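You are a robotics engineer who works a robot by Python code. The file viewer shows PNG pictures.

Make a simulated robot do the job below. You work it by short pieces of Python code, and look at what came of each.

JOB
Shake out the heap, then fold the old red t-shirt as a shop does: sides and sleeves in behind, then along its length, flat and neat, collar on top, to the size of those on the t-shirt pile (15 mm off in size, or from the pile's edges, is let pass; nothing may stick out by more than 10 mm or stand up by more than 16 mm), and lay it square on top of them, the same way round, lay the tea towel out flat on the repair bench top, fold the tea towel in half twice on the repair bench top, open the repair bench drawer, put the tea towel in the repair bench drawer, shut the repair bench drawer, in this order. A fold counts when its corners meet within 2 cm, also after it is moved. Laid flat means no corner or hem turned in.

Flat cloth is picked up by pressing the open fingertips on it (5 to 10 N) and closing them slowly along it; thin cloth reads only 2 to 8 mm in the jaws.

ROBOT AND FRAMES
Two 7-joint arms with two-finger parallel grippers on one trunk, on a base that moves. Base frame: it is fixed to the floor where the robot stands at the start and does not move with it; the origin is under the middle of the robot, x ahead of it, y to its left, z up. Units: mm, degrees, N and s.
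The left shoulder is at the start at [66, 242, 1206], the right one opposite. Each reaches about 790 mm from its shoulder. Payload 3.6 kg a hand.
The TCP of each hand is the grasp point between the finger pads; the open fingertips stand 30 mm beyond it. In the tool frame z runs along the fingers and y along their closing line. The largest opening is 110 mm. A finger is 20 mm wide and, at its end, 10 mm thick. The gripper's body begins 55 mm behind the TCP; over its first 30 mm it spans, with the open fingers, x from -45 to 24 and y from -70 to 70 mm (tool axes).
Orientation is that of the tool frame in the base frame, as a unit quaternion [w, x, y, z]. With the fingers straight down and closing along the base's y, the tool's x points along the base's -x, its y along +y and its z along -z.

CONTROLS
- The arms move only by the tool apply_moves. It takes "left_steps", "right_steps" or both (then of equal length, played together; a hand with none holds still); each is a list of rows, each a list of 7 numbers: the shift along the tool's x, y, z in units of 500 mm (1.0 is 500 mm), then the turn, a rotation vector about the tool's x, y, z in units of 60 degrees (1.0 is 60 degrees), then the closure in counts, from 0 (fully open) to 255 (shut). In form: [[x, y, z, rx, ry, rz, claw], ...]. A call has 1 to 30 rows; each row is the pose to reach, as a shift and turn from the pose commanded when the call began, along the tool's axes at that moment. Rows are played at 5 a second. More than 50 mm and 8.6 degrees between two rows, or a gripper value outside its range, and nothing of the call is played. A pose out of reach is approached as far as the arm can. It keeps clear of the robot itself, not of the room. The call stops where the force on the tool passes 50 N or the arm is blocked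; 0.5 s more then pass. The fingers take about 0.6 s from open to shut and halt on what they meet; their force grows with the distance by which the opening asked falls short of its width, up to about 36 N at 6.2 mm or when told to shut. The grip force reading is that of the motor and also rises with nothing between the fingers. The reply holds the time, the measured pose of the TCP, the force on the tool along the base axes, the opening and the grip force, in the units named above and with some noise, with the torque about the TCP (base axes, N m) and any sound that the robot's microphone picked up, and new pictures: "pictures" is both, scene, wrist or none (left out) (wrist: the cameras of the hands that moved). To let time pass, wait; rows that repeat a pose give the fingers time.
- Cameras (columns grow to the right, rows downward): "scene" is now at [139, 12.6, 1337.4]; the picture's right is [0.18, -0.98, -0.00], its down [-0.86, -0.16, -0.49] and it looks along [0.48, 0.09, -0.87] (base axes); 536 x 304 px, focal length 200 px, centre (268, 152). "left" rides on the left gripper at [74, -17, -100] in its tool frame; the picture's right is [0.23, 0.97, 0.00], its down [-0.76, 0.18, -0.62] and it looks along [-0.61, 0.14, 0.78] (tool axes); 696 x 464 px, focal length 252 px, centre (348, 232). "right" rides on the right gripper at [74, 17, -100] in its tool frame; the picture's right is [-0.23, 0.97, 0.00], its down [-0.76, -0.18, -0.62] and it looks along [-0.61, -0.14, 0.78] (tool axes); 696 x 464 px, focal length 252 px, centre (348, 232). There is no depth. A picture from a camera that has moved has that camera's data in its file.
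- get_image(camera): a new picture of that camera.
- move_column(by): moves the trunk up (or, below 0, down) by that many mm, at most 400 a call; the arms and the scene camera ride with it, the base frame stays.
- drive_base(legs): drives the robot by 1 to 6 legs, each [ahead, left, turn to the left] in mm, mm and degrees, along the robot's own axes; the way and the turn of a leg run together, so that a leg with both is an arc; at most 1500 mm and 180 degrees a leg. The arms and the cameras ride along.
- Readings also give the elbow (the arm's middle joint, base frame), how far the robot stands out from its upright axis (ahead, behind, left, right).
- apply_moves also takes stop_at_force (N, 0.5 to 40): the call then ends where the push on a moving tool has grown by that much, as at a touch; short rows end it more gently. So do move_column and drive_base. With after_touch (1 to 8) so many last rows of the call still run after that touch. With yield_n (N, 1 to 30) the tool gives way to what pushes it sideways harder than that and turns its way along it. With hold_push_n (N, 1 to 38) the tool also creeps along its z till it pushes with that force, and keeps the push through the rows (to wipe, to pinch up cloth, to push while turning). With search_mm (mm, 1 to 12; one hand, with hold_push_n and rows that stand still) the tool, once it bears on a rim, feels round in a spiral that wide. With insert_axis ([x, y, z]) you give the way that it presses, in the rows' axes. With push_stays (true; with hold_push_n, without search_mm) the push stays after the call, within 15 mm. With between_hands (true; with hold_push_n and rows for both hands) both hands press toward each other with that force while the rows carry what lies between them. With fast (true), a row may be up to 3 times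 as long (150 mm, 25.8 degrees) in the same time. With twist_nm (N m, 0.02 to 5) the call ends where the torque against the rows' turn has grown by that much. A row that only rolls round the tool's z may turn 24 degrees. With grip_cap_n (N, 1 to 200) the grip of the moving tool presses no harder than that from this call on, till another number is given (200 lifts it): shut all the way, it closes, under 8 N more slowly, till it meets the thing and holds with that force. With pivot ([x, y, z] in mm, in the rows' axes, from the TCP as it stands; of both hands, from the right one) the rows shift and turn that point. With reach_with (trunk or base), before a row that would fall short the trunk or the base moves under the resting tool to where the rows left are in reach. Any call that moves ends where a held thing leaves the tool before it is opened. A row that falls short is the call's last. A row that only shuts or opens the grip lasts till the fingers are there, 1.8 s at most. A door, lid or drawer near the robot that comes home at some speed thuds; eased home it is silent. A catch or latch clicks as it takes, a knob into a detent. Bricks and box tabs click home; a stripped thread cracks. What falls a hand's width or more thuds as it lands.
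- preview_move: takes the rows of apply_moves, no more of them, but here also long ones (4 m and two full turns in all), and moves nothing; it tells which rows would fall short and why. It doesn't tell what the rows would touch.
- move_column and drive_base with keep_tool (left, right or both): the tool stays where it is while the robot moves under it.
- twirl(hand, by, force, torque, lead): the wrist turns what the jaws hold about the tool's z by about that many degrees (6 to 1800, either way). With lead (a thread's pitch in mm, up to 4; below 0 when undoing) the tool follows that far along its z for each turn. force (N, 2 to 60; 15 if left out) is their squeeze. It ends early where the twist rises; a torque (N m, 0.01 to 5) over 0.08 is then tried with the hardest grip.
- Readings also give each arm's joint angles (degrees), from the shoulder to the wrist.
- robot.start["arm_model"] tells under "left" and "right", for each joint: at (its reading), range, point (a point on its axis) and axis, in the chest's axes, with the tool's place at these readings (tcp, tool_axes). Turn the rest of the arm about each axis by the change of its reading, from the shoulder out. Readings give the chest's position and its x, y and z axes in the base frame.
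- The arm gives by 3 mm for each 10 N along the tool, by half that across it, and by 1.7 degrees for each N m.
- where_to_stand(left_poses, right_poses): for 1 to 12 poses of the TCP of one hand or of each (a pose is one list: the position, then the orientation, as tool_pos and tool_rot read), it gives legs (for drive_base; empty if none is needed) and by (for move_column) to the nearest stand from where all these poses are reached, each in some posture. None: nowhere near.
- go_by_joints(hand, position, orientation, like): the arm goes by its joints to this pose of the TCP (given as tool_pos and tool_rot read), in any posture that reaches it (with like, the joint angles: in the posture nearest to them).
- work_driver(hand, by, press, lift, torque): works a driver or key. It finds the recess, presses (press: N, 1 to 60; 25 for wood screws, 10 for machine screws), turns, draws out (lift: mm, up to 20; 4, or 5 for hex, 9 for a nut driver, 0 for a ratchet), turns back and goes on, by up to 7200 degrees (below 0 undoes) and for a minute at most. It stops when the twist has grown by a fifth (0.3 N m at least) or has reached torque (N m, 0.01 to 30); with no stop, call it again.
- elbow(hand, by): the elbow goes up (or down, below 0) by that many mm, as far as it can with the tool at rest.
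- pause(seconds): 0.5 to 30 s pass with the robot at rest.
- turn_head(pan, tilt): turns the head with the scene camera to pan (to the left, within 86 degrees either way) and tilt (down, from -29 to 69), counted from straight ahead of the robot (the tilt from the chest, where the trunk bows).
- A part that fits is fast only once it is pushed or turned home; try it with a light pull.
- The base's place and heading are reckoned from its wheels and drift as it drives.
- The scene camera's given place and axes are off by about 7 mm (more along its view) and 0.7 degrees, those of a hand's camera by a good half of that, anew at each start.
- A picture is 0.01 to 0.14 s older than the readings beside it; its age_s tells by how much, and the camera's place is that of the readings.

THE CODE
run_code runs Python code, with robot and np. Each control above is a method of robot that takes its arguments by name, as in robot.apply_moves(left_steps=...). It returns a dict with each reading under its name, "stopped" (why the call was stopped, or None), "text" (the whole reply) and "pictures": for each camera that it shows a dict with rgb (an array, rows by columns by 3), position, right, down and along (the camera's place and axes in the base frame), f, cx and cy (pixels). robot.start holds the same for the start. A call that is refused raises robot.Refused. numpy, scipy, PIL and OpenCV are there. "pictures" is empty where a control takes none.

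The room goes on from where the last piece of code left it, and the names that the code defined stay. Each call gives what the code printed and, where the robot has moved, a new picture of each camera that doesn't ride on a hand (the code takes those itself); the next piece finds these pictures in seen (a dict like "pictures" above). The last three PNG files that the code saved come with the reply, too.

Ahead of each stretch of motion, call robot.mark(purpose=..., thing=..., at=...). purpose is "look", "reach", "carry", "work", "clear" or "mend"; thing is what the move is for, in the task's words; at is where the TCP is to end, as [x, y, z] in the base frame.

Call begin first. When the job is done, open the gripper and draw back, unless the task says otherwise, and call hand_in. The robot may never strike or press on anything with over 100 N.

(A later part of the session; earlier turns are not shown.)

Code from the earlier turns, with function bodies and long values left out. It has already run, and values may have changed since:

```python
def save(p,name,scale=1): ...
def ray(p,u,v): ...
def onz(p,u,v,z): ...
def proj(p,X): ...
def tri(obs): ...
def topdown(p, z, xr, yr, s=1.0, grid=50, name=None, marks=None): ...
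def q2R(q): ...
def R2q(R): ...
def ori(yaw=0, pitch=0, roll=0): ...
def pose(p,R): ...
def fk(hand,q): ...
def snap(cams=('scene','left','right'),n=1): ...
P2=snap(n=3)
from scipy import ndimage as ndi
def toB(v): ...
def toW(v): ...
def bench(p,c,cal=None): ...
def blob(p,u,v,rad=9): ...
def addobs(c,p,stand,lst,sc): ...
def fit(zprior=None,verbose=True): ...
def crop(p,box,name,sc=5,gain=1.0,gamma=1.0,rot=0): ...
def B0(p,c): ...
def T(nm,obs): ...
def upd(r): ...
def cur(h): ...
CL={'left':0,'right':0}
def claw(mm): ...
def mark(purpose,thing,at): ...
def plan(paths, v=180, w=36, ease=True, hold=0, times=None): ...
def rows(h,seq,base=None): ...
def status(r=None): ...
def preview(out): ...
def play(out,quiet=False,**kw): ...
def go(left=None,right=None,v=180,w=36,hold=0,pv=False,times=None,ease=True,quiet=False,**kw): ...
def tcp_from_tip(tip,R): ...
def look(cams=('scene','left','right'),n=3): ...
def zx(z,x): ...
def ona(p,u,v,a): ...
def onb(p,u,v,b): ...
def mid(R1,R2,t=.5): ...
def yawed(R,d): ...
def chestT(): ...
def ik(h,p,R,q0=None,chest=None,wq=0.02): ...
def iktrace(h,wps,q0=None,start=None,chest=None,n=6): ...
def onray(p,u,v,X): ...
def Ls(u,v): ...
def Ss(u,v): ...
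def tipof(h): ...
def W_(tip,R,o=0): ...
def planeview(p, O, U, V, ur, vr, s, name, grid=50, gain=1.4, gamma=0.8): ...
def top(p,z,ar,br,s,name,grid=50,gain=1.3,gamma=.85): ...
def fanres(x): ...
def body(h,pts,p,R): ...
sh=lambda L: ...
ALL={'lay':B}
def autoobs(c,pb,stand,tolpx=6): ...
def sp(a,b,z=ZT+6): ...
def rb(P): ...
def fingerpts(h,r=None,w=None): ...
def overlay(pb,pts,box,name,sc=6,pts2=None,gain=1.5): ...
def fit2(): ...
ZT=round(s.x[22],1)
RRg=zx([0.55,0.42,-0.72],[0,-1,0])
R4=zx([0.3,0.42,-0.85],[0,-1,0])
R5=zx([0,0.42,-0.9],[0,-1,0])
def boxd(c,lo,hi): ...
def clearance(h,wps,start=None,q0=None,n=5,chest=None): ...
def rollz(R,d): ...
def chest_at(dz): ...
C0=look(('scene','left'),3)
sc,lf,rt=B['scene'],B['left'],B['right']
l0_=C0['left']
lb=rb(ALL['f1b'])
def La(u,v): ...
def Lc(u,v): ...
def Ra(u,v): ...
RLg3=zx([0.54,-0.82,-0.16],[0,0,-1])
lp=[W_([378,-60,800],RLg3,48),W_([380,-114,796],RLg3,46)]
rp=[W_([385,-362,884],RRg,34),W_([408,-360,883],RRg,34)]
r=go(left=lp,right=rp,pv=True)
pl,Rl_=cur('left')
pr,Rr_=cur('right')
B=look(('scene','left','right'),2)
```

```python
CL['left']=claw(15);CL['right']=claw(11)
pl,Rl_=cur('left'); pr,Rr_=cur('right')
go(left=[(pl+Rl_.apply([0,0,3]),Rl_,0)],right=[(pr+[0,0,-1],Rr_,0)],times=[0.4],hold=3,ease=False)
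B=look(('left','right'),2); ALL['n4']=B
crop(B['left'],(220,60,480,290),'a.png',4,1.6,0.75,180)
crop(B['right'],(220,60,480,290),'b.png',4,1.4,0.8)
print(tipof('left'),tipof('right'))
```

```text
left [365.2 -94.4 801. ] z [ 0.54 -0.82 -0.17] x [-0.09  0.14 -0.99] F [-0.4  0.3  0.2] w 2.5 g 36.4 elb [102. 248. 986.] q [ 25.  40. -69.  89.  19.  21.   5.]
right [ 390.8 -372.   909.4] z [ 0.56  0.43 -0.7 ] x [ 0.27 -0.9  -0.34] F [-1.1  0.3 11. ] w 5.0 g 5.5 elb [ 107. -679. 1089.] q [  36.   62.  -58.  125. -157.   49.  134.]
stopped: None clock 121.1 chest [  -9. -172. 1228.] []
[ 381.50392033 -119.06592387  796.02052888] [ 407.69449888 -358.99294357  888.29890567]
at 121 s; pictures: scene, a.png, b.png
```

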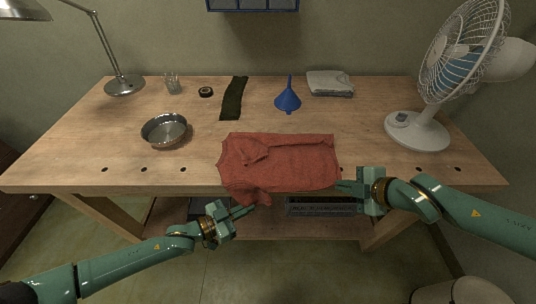

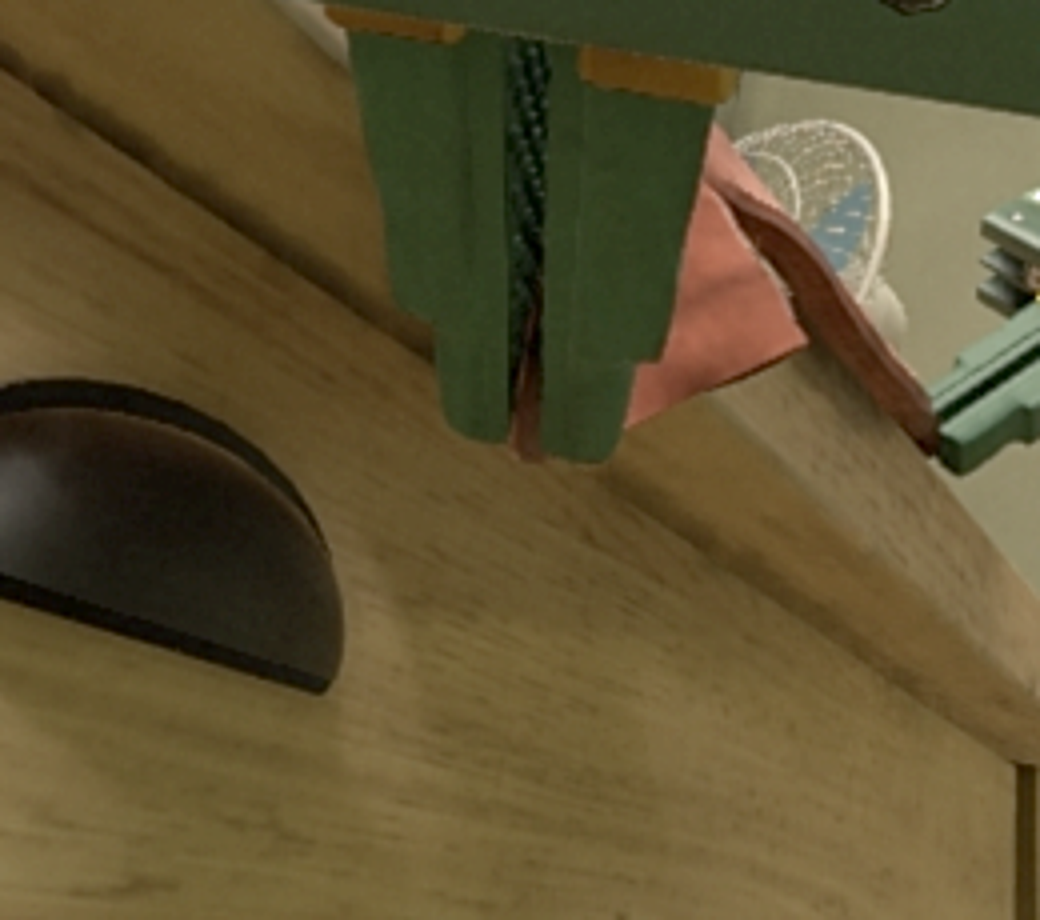

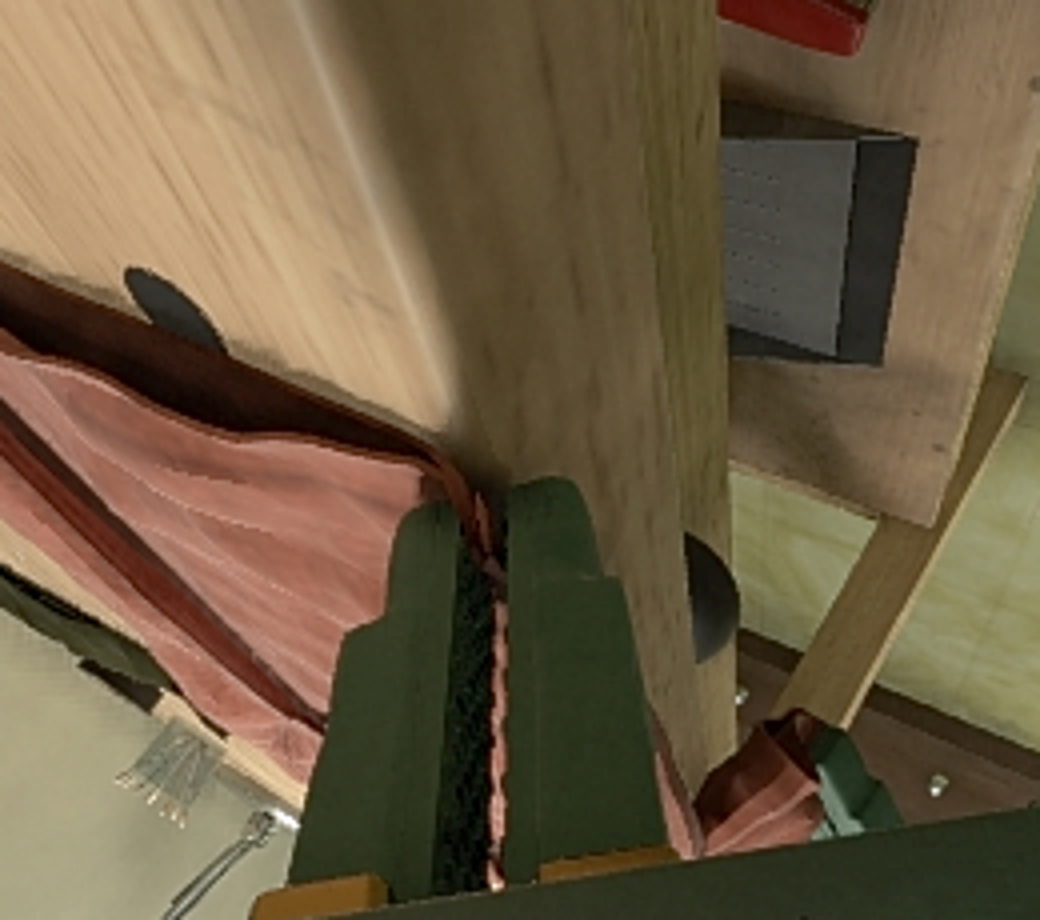

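```python
Ly=rb(ALL['lay']); rt=Ly['right']
def Rc(u,v): return (rt,110-u/8,260-v/8)
Xb=onz(*Rc(185,490),ZT); print('bottom corner',Xb.round(1))
for nm,(u,v) in dict(gray_tip=(160,430),light_tip=(198,262),light_top=(370,195),light_top2=(870,340),gray_top=(370,385),bottom2=(870,788)).items():
    print(nm,ona(*Rc(u,v),Xb[0]).round(1),ona(*Rc(u,v),833).round(1))
views={'s2':bench(P2['scene'],'scene'),'lay':Ly['scene'],'f1b':rb(ALL['f1b'])['scene'],'n1':ALL['n1']['scene']}
def prof(p,z,b,ar):
    a=np.arange(*ar,1.0); X=np.stack([a,np.full_like(a,b),np.full_like(a,z)],1); out=[]
    for db in(-12,-6,0,6,12):
        uv=proj(p,X+[0,db,0]); out.append(np.stack([ndi.map_coordinates(p['rgb'][...,k].astype(float),[uv[:,1]-.5,uv[:,0]-.5],order=1) for k in range(3)],1))
    return a,np.mean(out,0)
for k,p in views.items():
    o=p['position']; res=[]
    for b in(-380,-470):
        a,c_=prof(p,920,b,(965,1040)); g=ndi.gaussian_filter1d(c_.mean(1),2,order=1); af=a[np.argmin(g)]
        a,c_=prof(p,ZT,b,(800,860)); g=ndi.gaussian_filter1d(c_[:,0],2,order=1); an=a[np.argmin(g)]
        res.append((af,an))
    print(k,o.round(),'slope',round((1000-o[0])/(o[2]-920),2),res)
```

```text
bottom corner [ 859.6 -339.1  882.5]
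gray_tip [ 859.6 -335.   887.6] [ 833.  -349.9  898.2]
light_tip [ 859.6 -332.4  906. ] [ 833.  -347.5  914.7]
light_top [ 859.6 -343.1  917.6] [ 833.  -357.1  925.1]
light_top2 [ 859.6 -376.7  917.4] [ 833.  -387.3  924.9]
gray_top [ 859.6 -349.1  899.8] [ 833.  -362.5  909.2]
bottom2 [ 859.6 -389.2  881.8] [ 833.  -398.5  893. ]
s2 [ 269. -249. 1359.] slope 1.67 [(np.float64(999.0), np.float64(845.0)), (np.float64(1001.0), np.float64(844.0))]
lay [ 200. -165. 1490.] slope 1.4 [(np.float64(1001.0), np.float64(847.0)), (np.float64(1009.0), np.float64(841.0))]
f1b [  69. -165. 1491.] slope 1.63 [(np.float64(1004.0), np.float64(845.0)), (np.float64(1005.0), np.float64(846.0))]
n1 [ 101. -165. 1379.] slope 1.96 [(np.float64(997.0), np.float64(845.0)), (np.float64(1008.0), np.float64(844.0))]
at 121 s; pictures: none, as the robot has not moved
```

```python
Rl_=cur('left')[1]; Rr_=cur('right')[1]
D2=zx([0.42,-0.88,-0.2],[-0.55,-0.1,-0.8]); D3=zx([0.3,-0.9,-0.3],[-0.9,-0.2,-0.25]); D4=zx([0.15,-0.85,-0.5],[-0.9,-0.3,0.3]); D5=zx([0.1,-0.72,-0.68],[-0.55,-0.6,0.55]); D6=zx([0.05,-0.66,-0.75],[-0.2,-0.73,0.65])
lp=[W_([327,-112,848],D2),W_([322,-108,905],D3),W_([367,-105,975],D4),W_([450,-105,1003],D5),W_([520,-105,968],mid(D5,D6)),W_([556,-105,915],D6)]
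R6=zx([-0.25,0.38,-0.89],[0,-1,0])
rp=[W_([407,-359,892],Rr_),W_([408,-359,896],RRg),W_([420,-360,913],R4),W_([446,-361,922],R5),W_([464,-361,916],mid(R5,R6)),W_([474,-361,904],R6)]
clearance('left',lp);clearance('right',rp)
r=go(left=lp,right=rp,pv=True)
if 'every row is in reach' in r['text']:
    mark("work","old red t-shirt",lp[-1][0])
    go(left=lp,right=rp,v=85,w=34,hold=1)
    B=look(('scene','left','right'),4); ALL['n5']=B
    top(B['scene'],ZT+8,(350,700),(-470,80),2.4,'a.png')
    crop(B['left'],(0,0,696,300),'b.png',2,1.3,0.85)
    crop(B['right'],(0,0,696,300),'c.png',2,1.3,0.85)
```

```text
left [314. -85. 854.] q [ 33.  52. -81. 107.  33.  16.  30.] err 0.0 elb [ 109.  299. 1038.] fan/funnel/bench/other [533. 368.   4. 178.]
left [313. -81. 914.] q [  61.   59. -103.  119.   50.   10.   68.] err 0.0 elb [ 157.  323. 1114.] fan/funnel/bench/other [552. 403.  35. 193.]
left [362. -79. 990.] q [ 117.   42. -147.  119.   53.   18.  125.] err 0.0 elb [ 245.  267. 1290.] fan/funnel/bench/other [532. 374.  47. 183.]
left [ 447.  -83. 1023.] q [ 124.   31. -147.  110.   50.   12.  172.] err 32.3 elb [ 264.  218. 1333.] fan/funnel/bench/other [503. 311.  80. 177.]
left [518. -84. 990.] q [ 117.   24. -147.   96.   61.   14.  172.] err 53.2 elb [ 291.  185. 1306.] fan/funnel/bench/other [495. 244.  97. 137.]
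left [555. -85. 937.] q [ 110.   19. -147.   86.   73.   11.  172.] err 68.0 elb [ 307.  158. 1271.] fan/funnel/bench/other [484. 203.  56. 109.]
right [ 390. -372.  913.] q [  36.   63.  -58.  125. -157.   50.  134.] err 0.0 elb [ 107. -680. 1091.] fan/funnel/bench/other [222. 320.  61. 486.]
right [ 391. -372.  918.] q [  38.   62.  -59.  126. -156.   53.  133.] err 0.0 elb [ 111. -679. 1093.] fan/funnel/bench/other [220. 319.  64. 486.]
right [ 411. -373.  939.] q [  52.   58.  -60.  116. -132.   70.  118.] err 0.0 elb [ 156. -664. 1107.] fan/funnel/bench/other [178. 307.  70. 441.]
right [ 446. -374.  949.] q [  65.   48.  -64.   95. -118.   91.  103.] err 0.0 elb [ 214. -627. 1118.] fan/funnel/bench/other [115. 258.  87. 379.]
right [ 468. -373.  943.] q [  70.   41.  -69.   81. -116.   99.   96.] err 0.0 elb [ 243. -598. 1124.] fan/funnel/bench/other [ 99. 227.  88. 350.]
right [ 482. -372.  931.] q [  74.   34.  -73.   66. -115.  106.   88.] err 0.0 elb [ 268. -565. 1130.] fan/funnel/bench/other [ 93. 200.  67. 335.]
rows 24
PREVIEW left hand would fall short: row 18, 19, 20, 21, 22, 23, 24 (row 18: joint 3, 7 at its end (1 is at the shoulder); short by 14.0 mm and 5.0 degrees; another posture of the arm reaches the last pose; with reach_with the robot looks for a place from which the rows are in reach)
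at 121 s; pictures: scene
```

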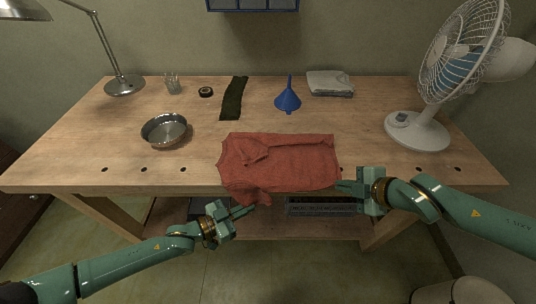

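```python
D2=zx([0.45,-0.84,-0.3],[-0.4,0.1,-0.9]); D3=zx([0.35,-0.82,-0.45],[-0.8,0,-0.55]); D4=zx([0.2,-0.76,-0.62],[-0.95,-0.2,0.1]); D5=zx([0.1,-0.68,-0.72],[-0.65,-0.55,0.5]); D6=zx([0.05,-0.64,-0.77],[-0.25,-0.73,0.62])
lp=[W_([327,-112,848],D2),W_([322,-108,905],D3),W_([367,-105,975],D4),W_([450,-105,1003],D5),W_([520,-105,968],mid(D5,D6)),W_([556,-105,915],D6)]
clearance('left',lp)
r=go(left=lp,right=rp,pv=True,v=85,w=34)
if 'every row is in reach' in r['text']:
    mark("work","old red t-shirt",lp[-1][0])
    go(left=lp,right=rp,v=85,w=34,hold=1)
    B=look(('scene','left','right'),4); ALL['n5']=B
    top(B['scene'],ZT+8,(350,700),(-470,80),2.4,'a.png')
    crop(B['left'],(0,0,696,300),'b.png',2,1.3,0.85)
    crop(B['right'],(0,0,696,300),'c.png',2,1.3,0.85)
```

```text
left [313. -87. 857.] q [ 25.  52. -69. 113.  34.   1.  20.] err 0.0 elb [  87.  299. 1027.] fan/funnel/bench/other [533. 368.   6. 180.]
left [311. -83. 919.] q [ 32.  57. -66. 126.  58. -23.  47.] err 0.0 elb [ 103.  319. 1060.] fan/funnel/bench/other [551. 403.  38. 196.]
left [361. -82. 994.] q [ 54.  54. -63. 124.  92. -52.  89.] err 0.0 elb [ 169.  307. 1097.] fan/funnel/bench/other [531. 375.  56. 185.]
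left [ 447.  -85. 1025.] q [ 72.  43. -68. 102. 114. -70. 120.] err 0.0 elb [ 239.  262. 1132.] fan/funnel/bench/other [503. 311.  94. 173.]
left [518. -85. 990.] q [ 74.  32. -70.  78. 120. -74. 120.] err 0.0 elb [ 271.  213. 1127.] fan/funnel/bench/other [493. 244.  99. 137.]
left [555. -86. 938.] q [ 73.  22. -71.  57. 123. -76. 120.] err 0.0 elb [ 288.  164. 1116.] fan/funnel/bench/other [483. 203.  57. 109.]
rows 29
PREVIEW every row is in reach
left [554.8 -87.3 936.9] z [ 0.05 -0.64 -0.77] x [-0.25 -0.75  0.61] F [-0.2 -0.6  0.1] w 2.5 g 36.3 elb [ 287.  163. 1112.] q [ 72.  22. -69.  58. 121. -77. 121.]
right [ 482.  -372.6  925.6] z [-0.26  0.38 -0.89] x [-0.11 -0.93 -0.36] F [-1.1  1.  -0.4] w 2.9 g 35.9 elb [ 269. -564. 1127.] q [  74.   34.  -73.   66. -116.  106.   88.]
stopped: None clock 127.5 chest [  -8. -172. 1228.] []
at 128 s; pictures: scene, a.png, b.png, c.png
```

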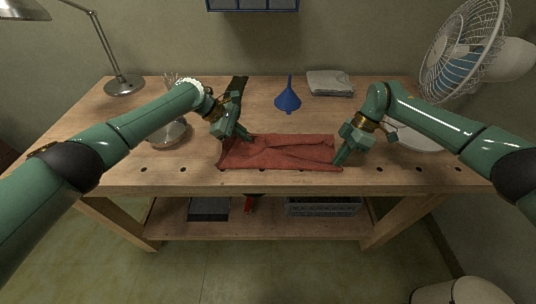

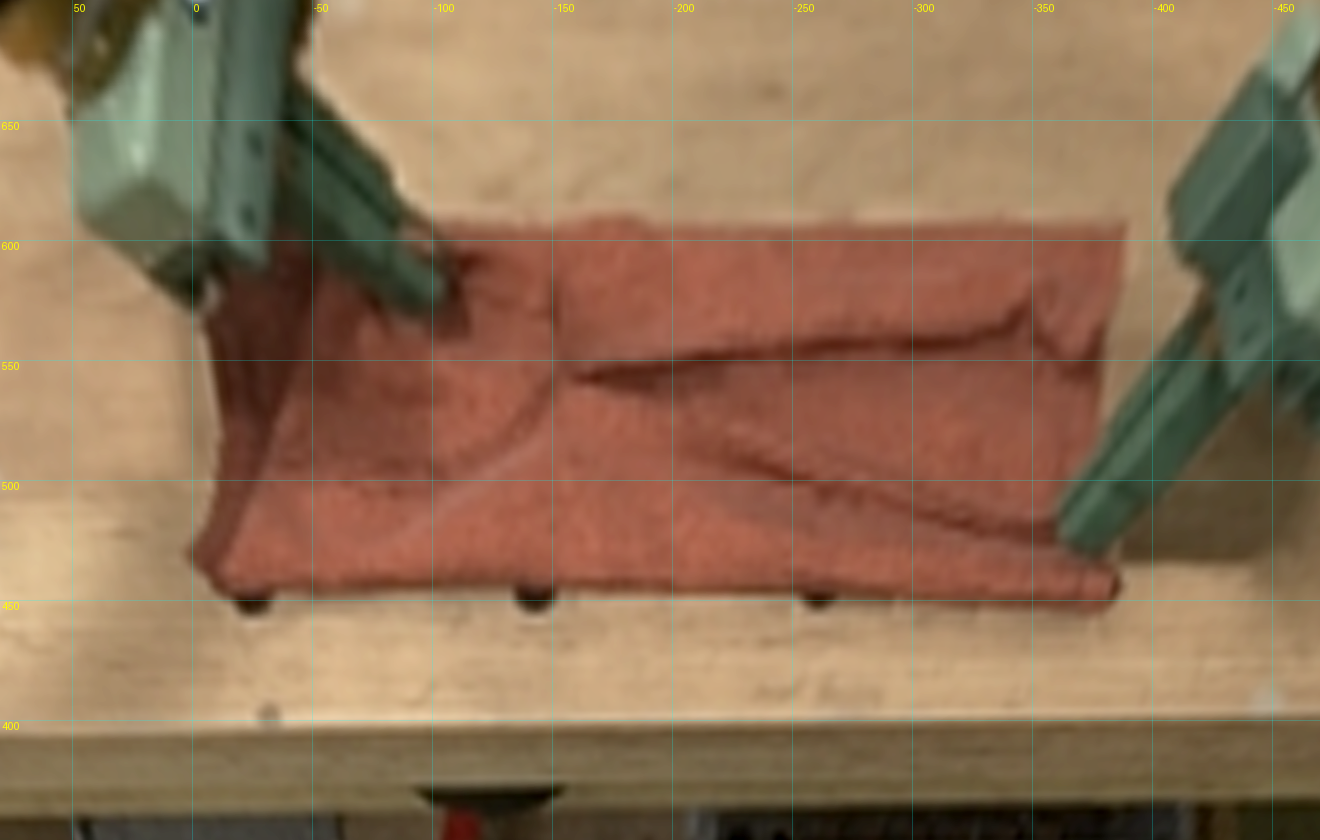

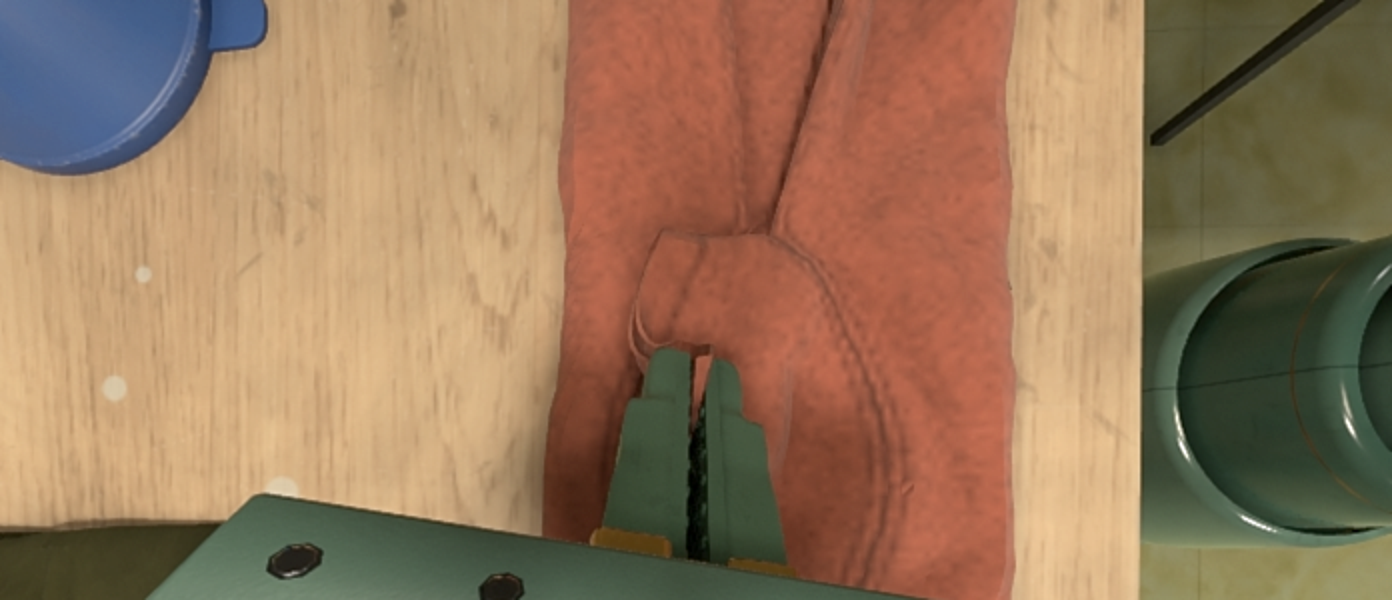

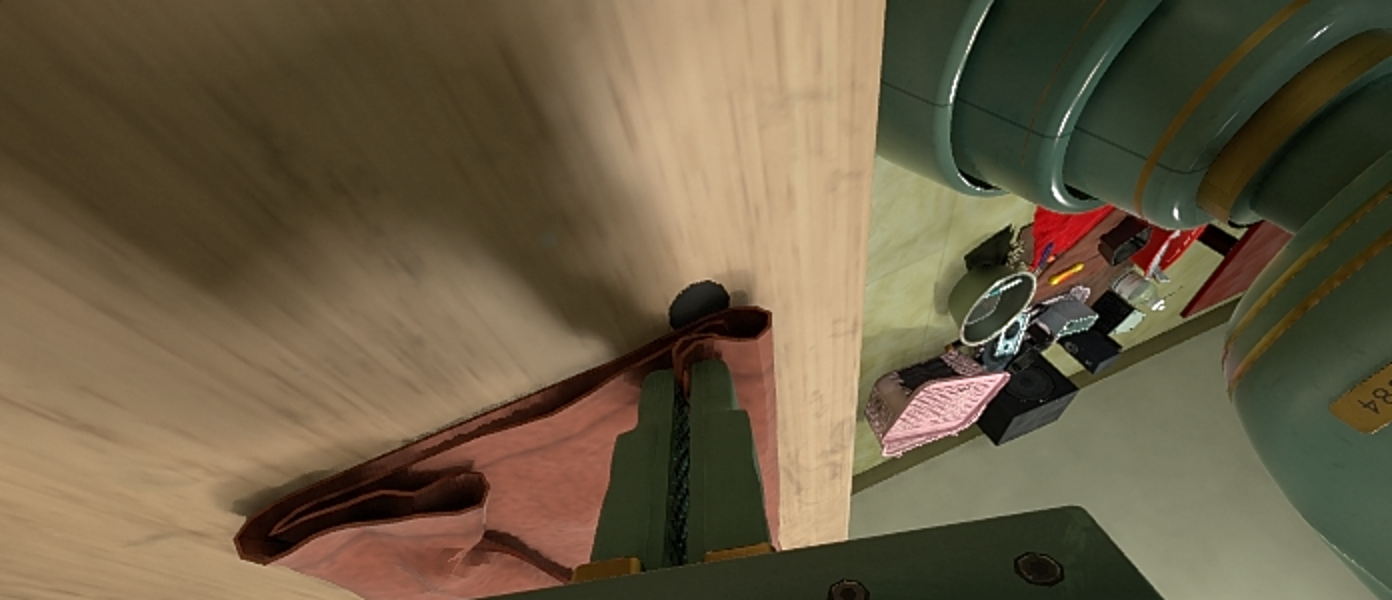

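```python
lf,rt=B['left'],B['right']; print(lf['position'].round())
for v in(5,150,300,450,530):
    row=lf['rgb'][v//2].astype(float); g=row[:,1]/np.maximum(row[:,0],1); m=np.where((g<0.62)&(row[:,0]>60))[0]; m=m[(m>250)&(m<540)]
    A_=onz(lf,m.min(),v/2,ZT+6);B_=onz(lf,m.max()+1,v/2,ZT+6); print(A_.round(1),B_.round(1),(A_-B_)[0].round(1))
print('bench edge',onz(lf,1143/2,75,ZT).round(1))
print('hem',onb(rt,236/2,540/2,-382).round(1),onb(rt,772/2,322/2,-382).round(1),onz(rt,699/2,304/2,ZT).round(1))
```

```text
[ 548.  -82. 1060.]
[ 604.  -245.2  888.5] [ 452.9 -240.7  888.5] 151.1
[ 605.8 -193.9  888.5] [ 455.8 -191.6  888.5] 150.0
[ 603.9 -141.3  888.5] [ 452.8 -141.3  888.5] 151.1
[609.1 -89.  888.5] [453.6 -91.4 888.5] 155.5
[608.5 -61.3 888.5] [452.8 -65.  888.5] 155.7
bench edge [ 406.5 -194.8  882.5]
hem [ 601.7 -382.   895.7] [ 449.5 -382.   903.7] [ 462.7 -378.   882.5]
at 128 s; pictures: none, as the robot has not moved
```

```python
lp=[W_([540,-107,910],D6)]; rp=[W_([463,-361,901],R6)]
mark("work","old red t-shirt",lp[-1][0])
go(left=lp,right=rp,times=[1.0],hold=1)
B=look(('scene','left','right'),3); ALL['n6']=B
lf,rt=B['left'],B['right']
for v in(5,150,300,450,530):
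    row=lf['rgb'][v//2].astype(float); g=row[:,1]/np.maximum(row[:,0],1); m=np.where((g<0.62)&(row[:,0]>60))[0]; m=m[(m>220)&(m<540)]
    A_=onz(lf,m.min(),v/2,ZT+6);B_=onz(lf,m.max()+1,v/2,ZT+6); print(A_.round(1),B_.round(1),(A_-B_)[0].round(1))
top(B['scene'],ZT+8,(350,700),(-470,80),2.4,'a.png')
crop(B['left'],(0,0,696,300),'b.png',2,1.3,0.85)
crop(B['right'],(0,0,696,300),'c.png',2,1.3,0.85)
```

```text
left [538.8 -87.6 933.6] z [ 0.05 -0.64 -0.77] x [-0.26 -0.75  0.61] F [-0.4 -0.1  0.3] w 2.5 g 35.8 elb [ 280.  177. 1107.] q [ 70.  25. -70.  64. 120. -75. 123.]
right [ 471.3 -373.   928. ] z [-0.26  0.39 -0.89] x [-0.11 -0.92 -0.37] F [-0.8  1.1 -0.6] w 2.9 g 35.7 elb [ 261. -574. 1125.] q [  72.   36.  -72.   70. -115.  106.   90.]
stopped: None clock 129.6 chest [  -8. -172. 1228.] []
[ 603.4 -243.8  888.5] [ 449.  -237.5  888.5] 154.3
[ 606.2 -193.2  888.5] [ 453.6 -189.3  888.5] 152.6
[ 604.8 -141.1  888.5] [ 452.9 -139.6  888.5] 151.8
[609.6 -89.6 888.5] [449.8 -90.5 888.5] 159.8
[603.6 -62.3 888.5] [451.1 -64.5 888.5] 152.6
at 130 s; pictures: scene, a.png, b.png, c.png
```

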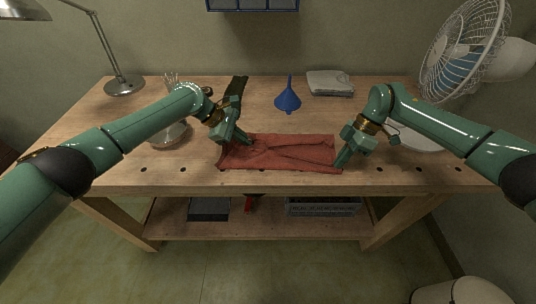

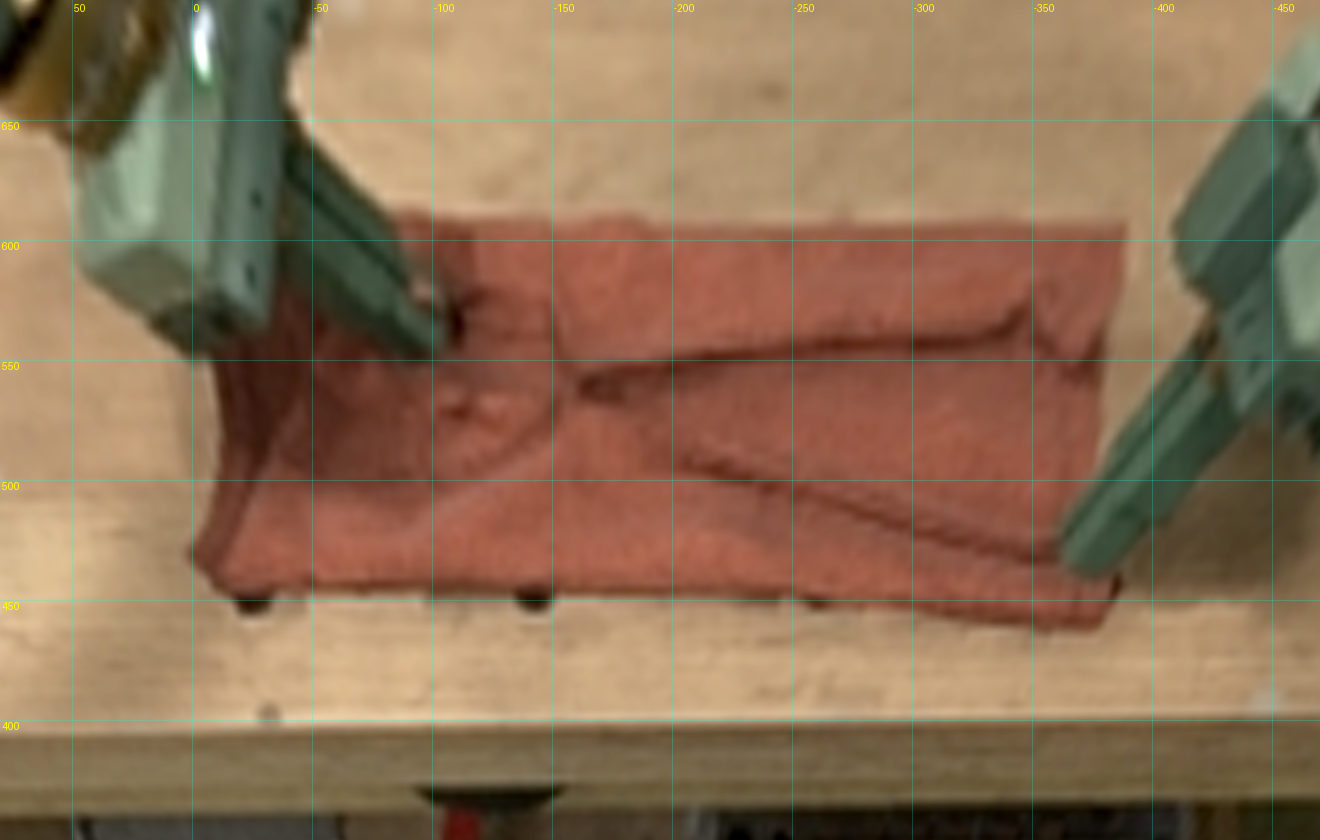

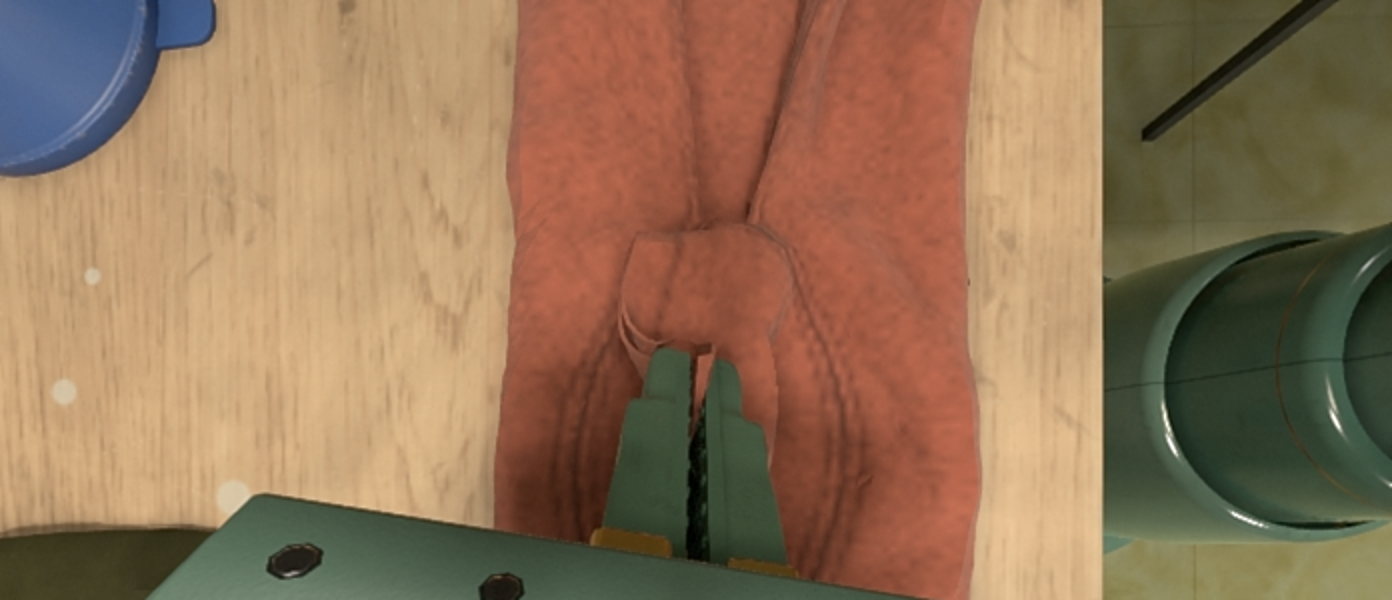

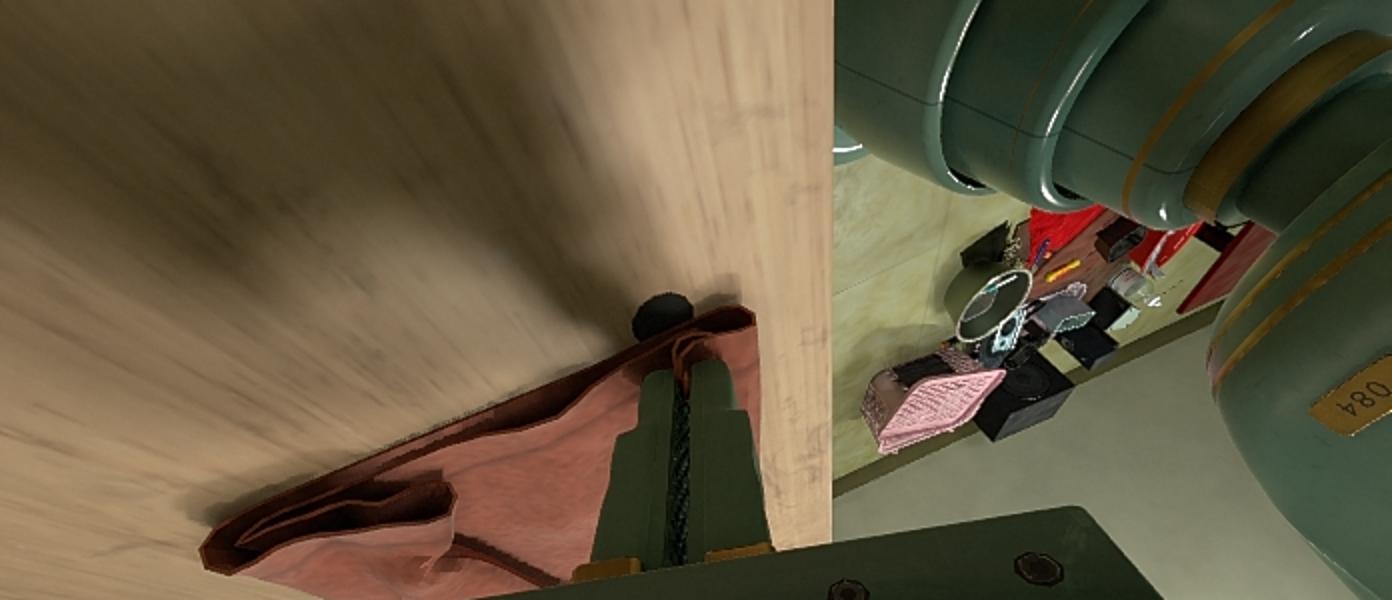

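```python
zl=D6.apply([0,0,1]); zr=R6.apply([0,0,1])
tl=np.array([552,-106,911.]); tr=np.array([466,-361,901.])
LN=zx([0.1,-0.35,-0.93],[-0.9,-0.4,0]); RN=zx([0.1,0.3,-0.95],[0.6,-0.8,0])
lp=[W_(tl,D6,0),W_(tl+[6,0,0],D6,16),W_(tl-zl*25+[16,0,0],D6,22),W_([530,-20,1000],LN,30)]
rp=[W_(tr,R6,0),W_(tr+[5,0,0],R6,14),W_(tr-zr*25+[10,0,0],R6,20),W_([490,-370,1000],RN,30)]
r=go(left=lp,right=rp,pv=True)
if 'every row is in reach' in r['text']:
    mark("clear","old red t-shirt",lp[-1][0])
    go(left=lp,right=rp,times=[0.5,0.6,0.7,1.4],ease=False,hold=1)
    B=look(('scene','left','right'),4); ALL['n7']=B
    top(B['scene'],ZT+8,(350,700),(-470,80),2.4,'a.png')
    crop(B['left'],(0,0,696,300),'b.png',2,1.3,0.85,180)
    crop(B['right'],(0,0,696,300),'c.png',2,1.3,0.85)
```

```text
rows 11
PREVIEW every row is in reach
left [ 526.3   -8.9 1027.2] z [ 0.1  -0.35 -0.93] x [-0.92 -0.39  0.05] F [0.  0.2 0.3] w 30.0 g 0.1 elb [ 274.  227. 1163.] q [ 81.  35. -69.  81. 116. -98.  95.]
right [ 486.3 -378.9 1028.5] z [ 0.1   0.3  -0.95] x [ 0.63 -0.76 -0.17] F [-0.1  0.5 -0.5] w 30.5 g 0.1 elb [ 245. -618. 1176.] q [  82.   46.  -72.   93. -121.   97.   67.]
stopped: None clock 133.4 chest [  -8. -172. 1228.] []
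at 133 s; pictures: scene, a.png, b.png, c.png
```

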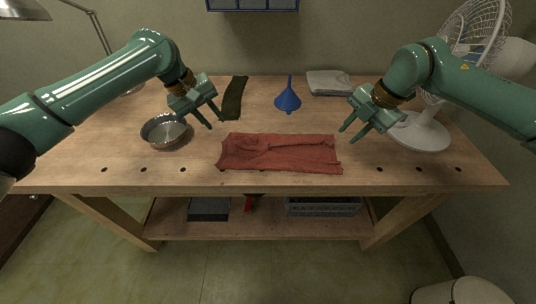

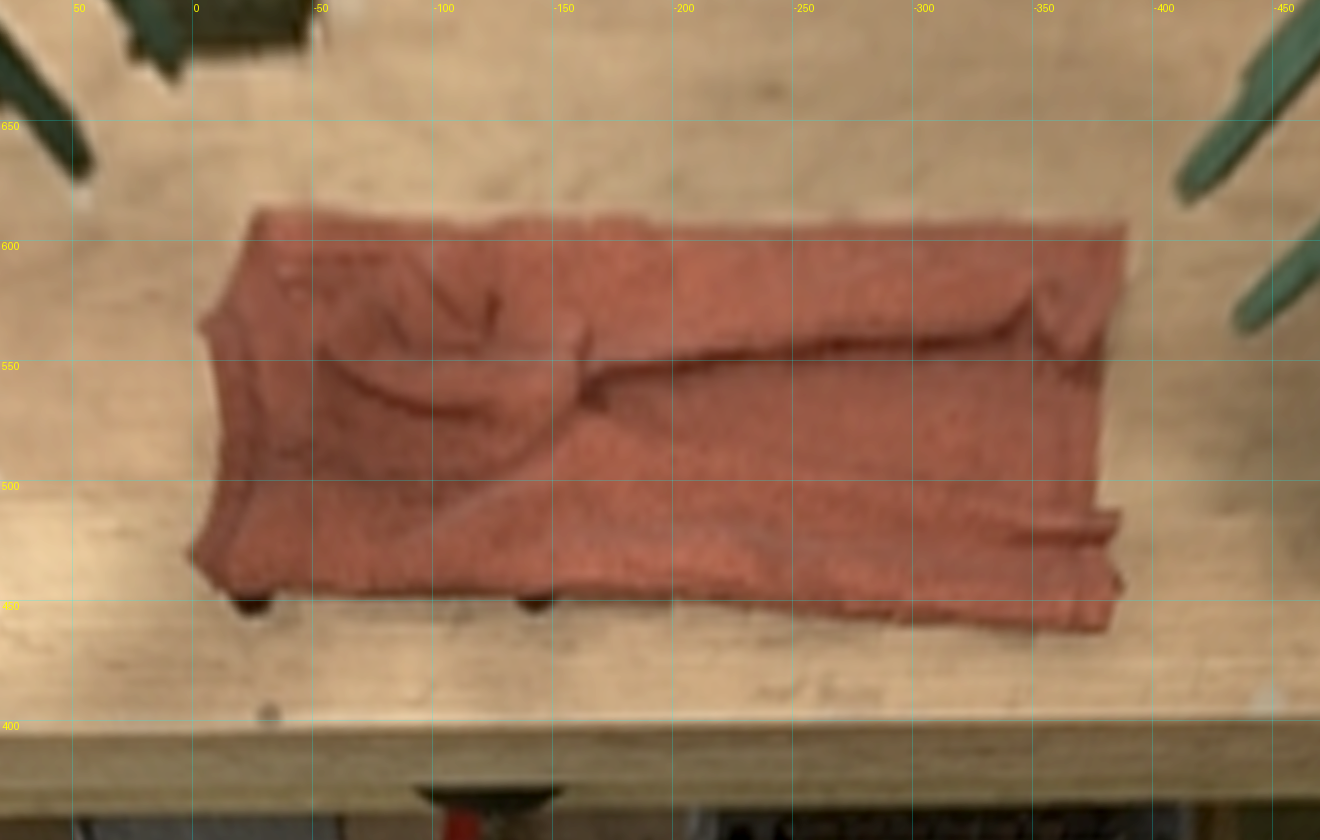

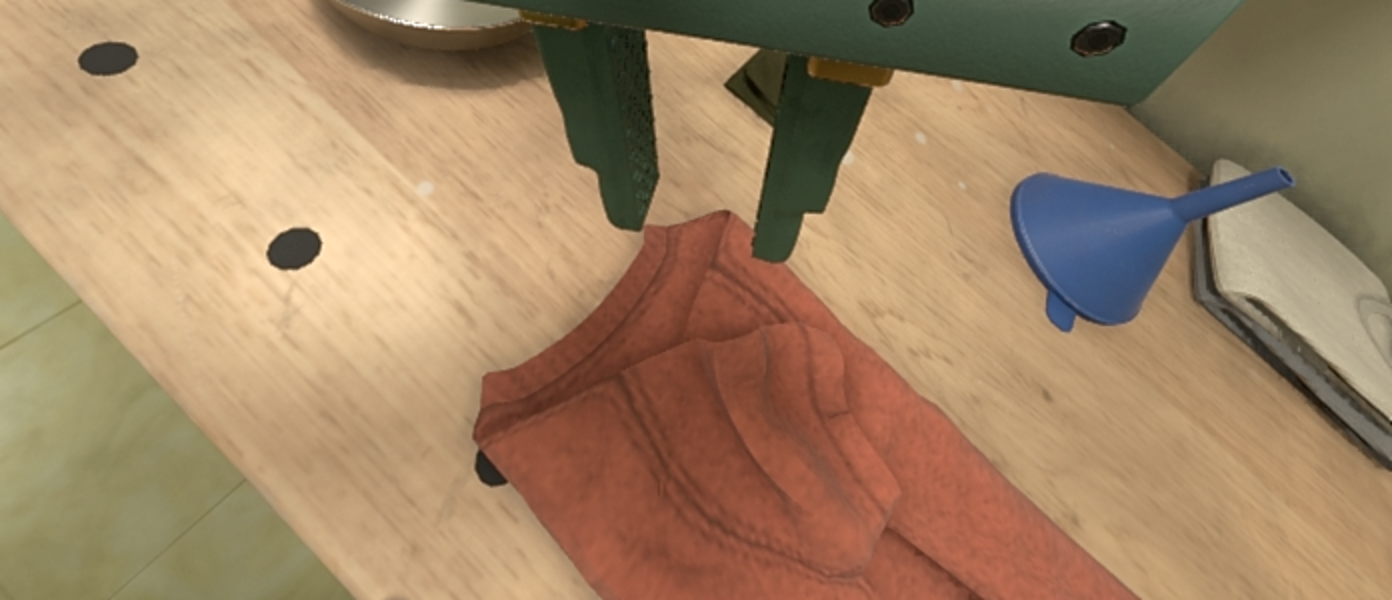

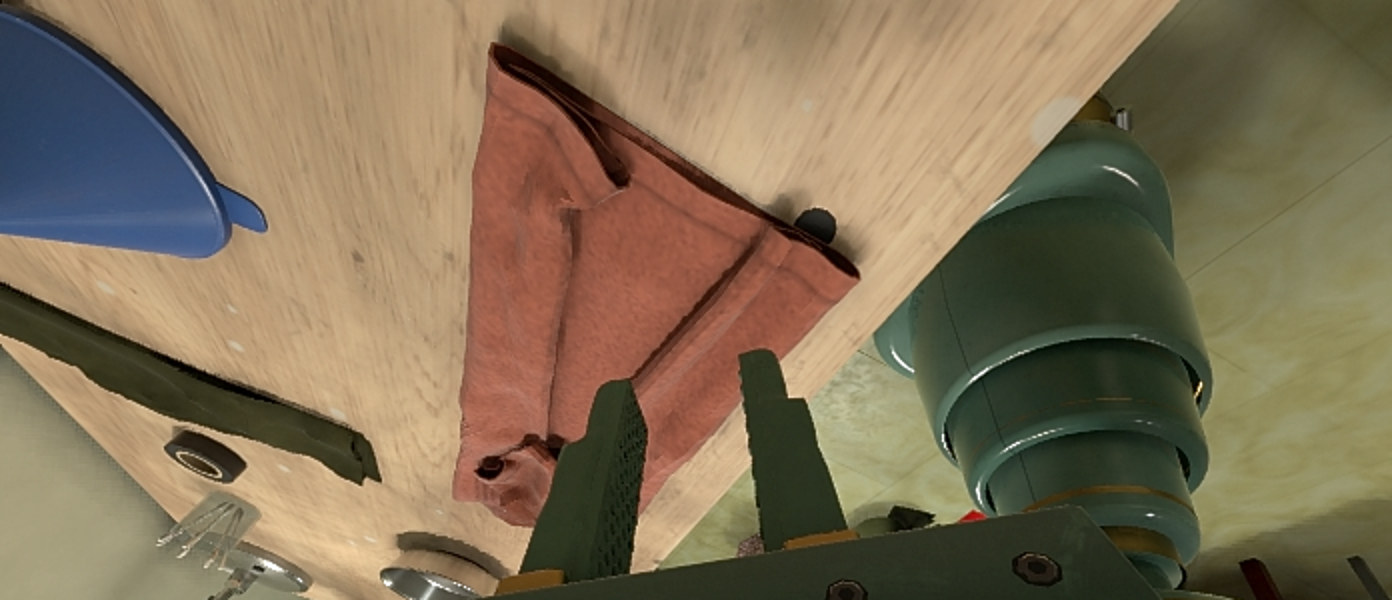

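```python
sc,lf,rt=B['scene'],B['left'],B['right']
crop(lf,(220,0,470,210),'a.png',5,1.4,0.8,180)
crop(rt,(210,195,300,275),'b.png',10,1.4,0.8,180)
top(lf,ZT+16,(430,630),(-190,30),5,'c.png',20)
```

```text
at 133 s; pictures: a.png, b.png, c.png
```

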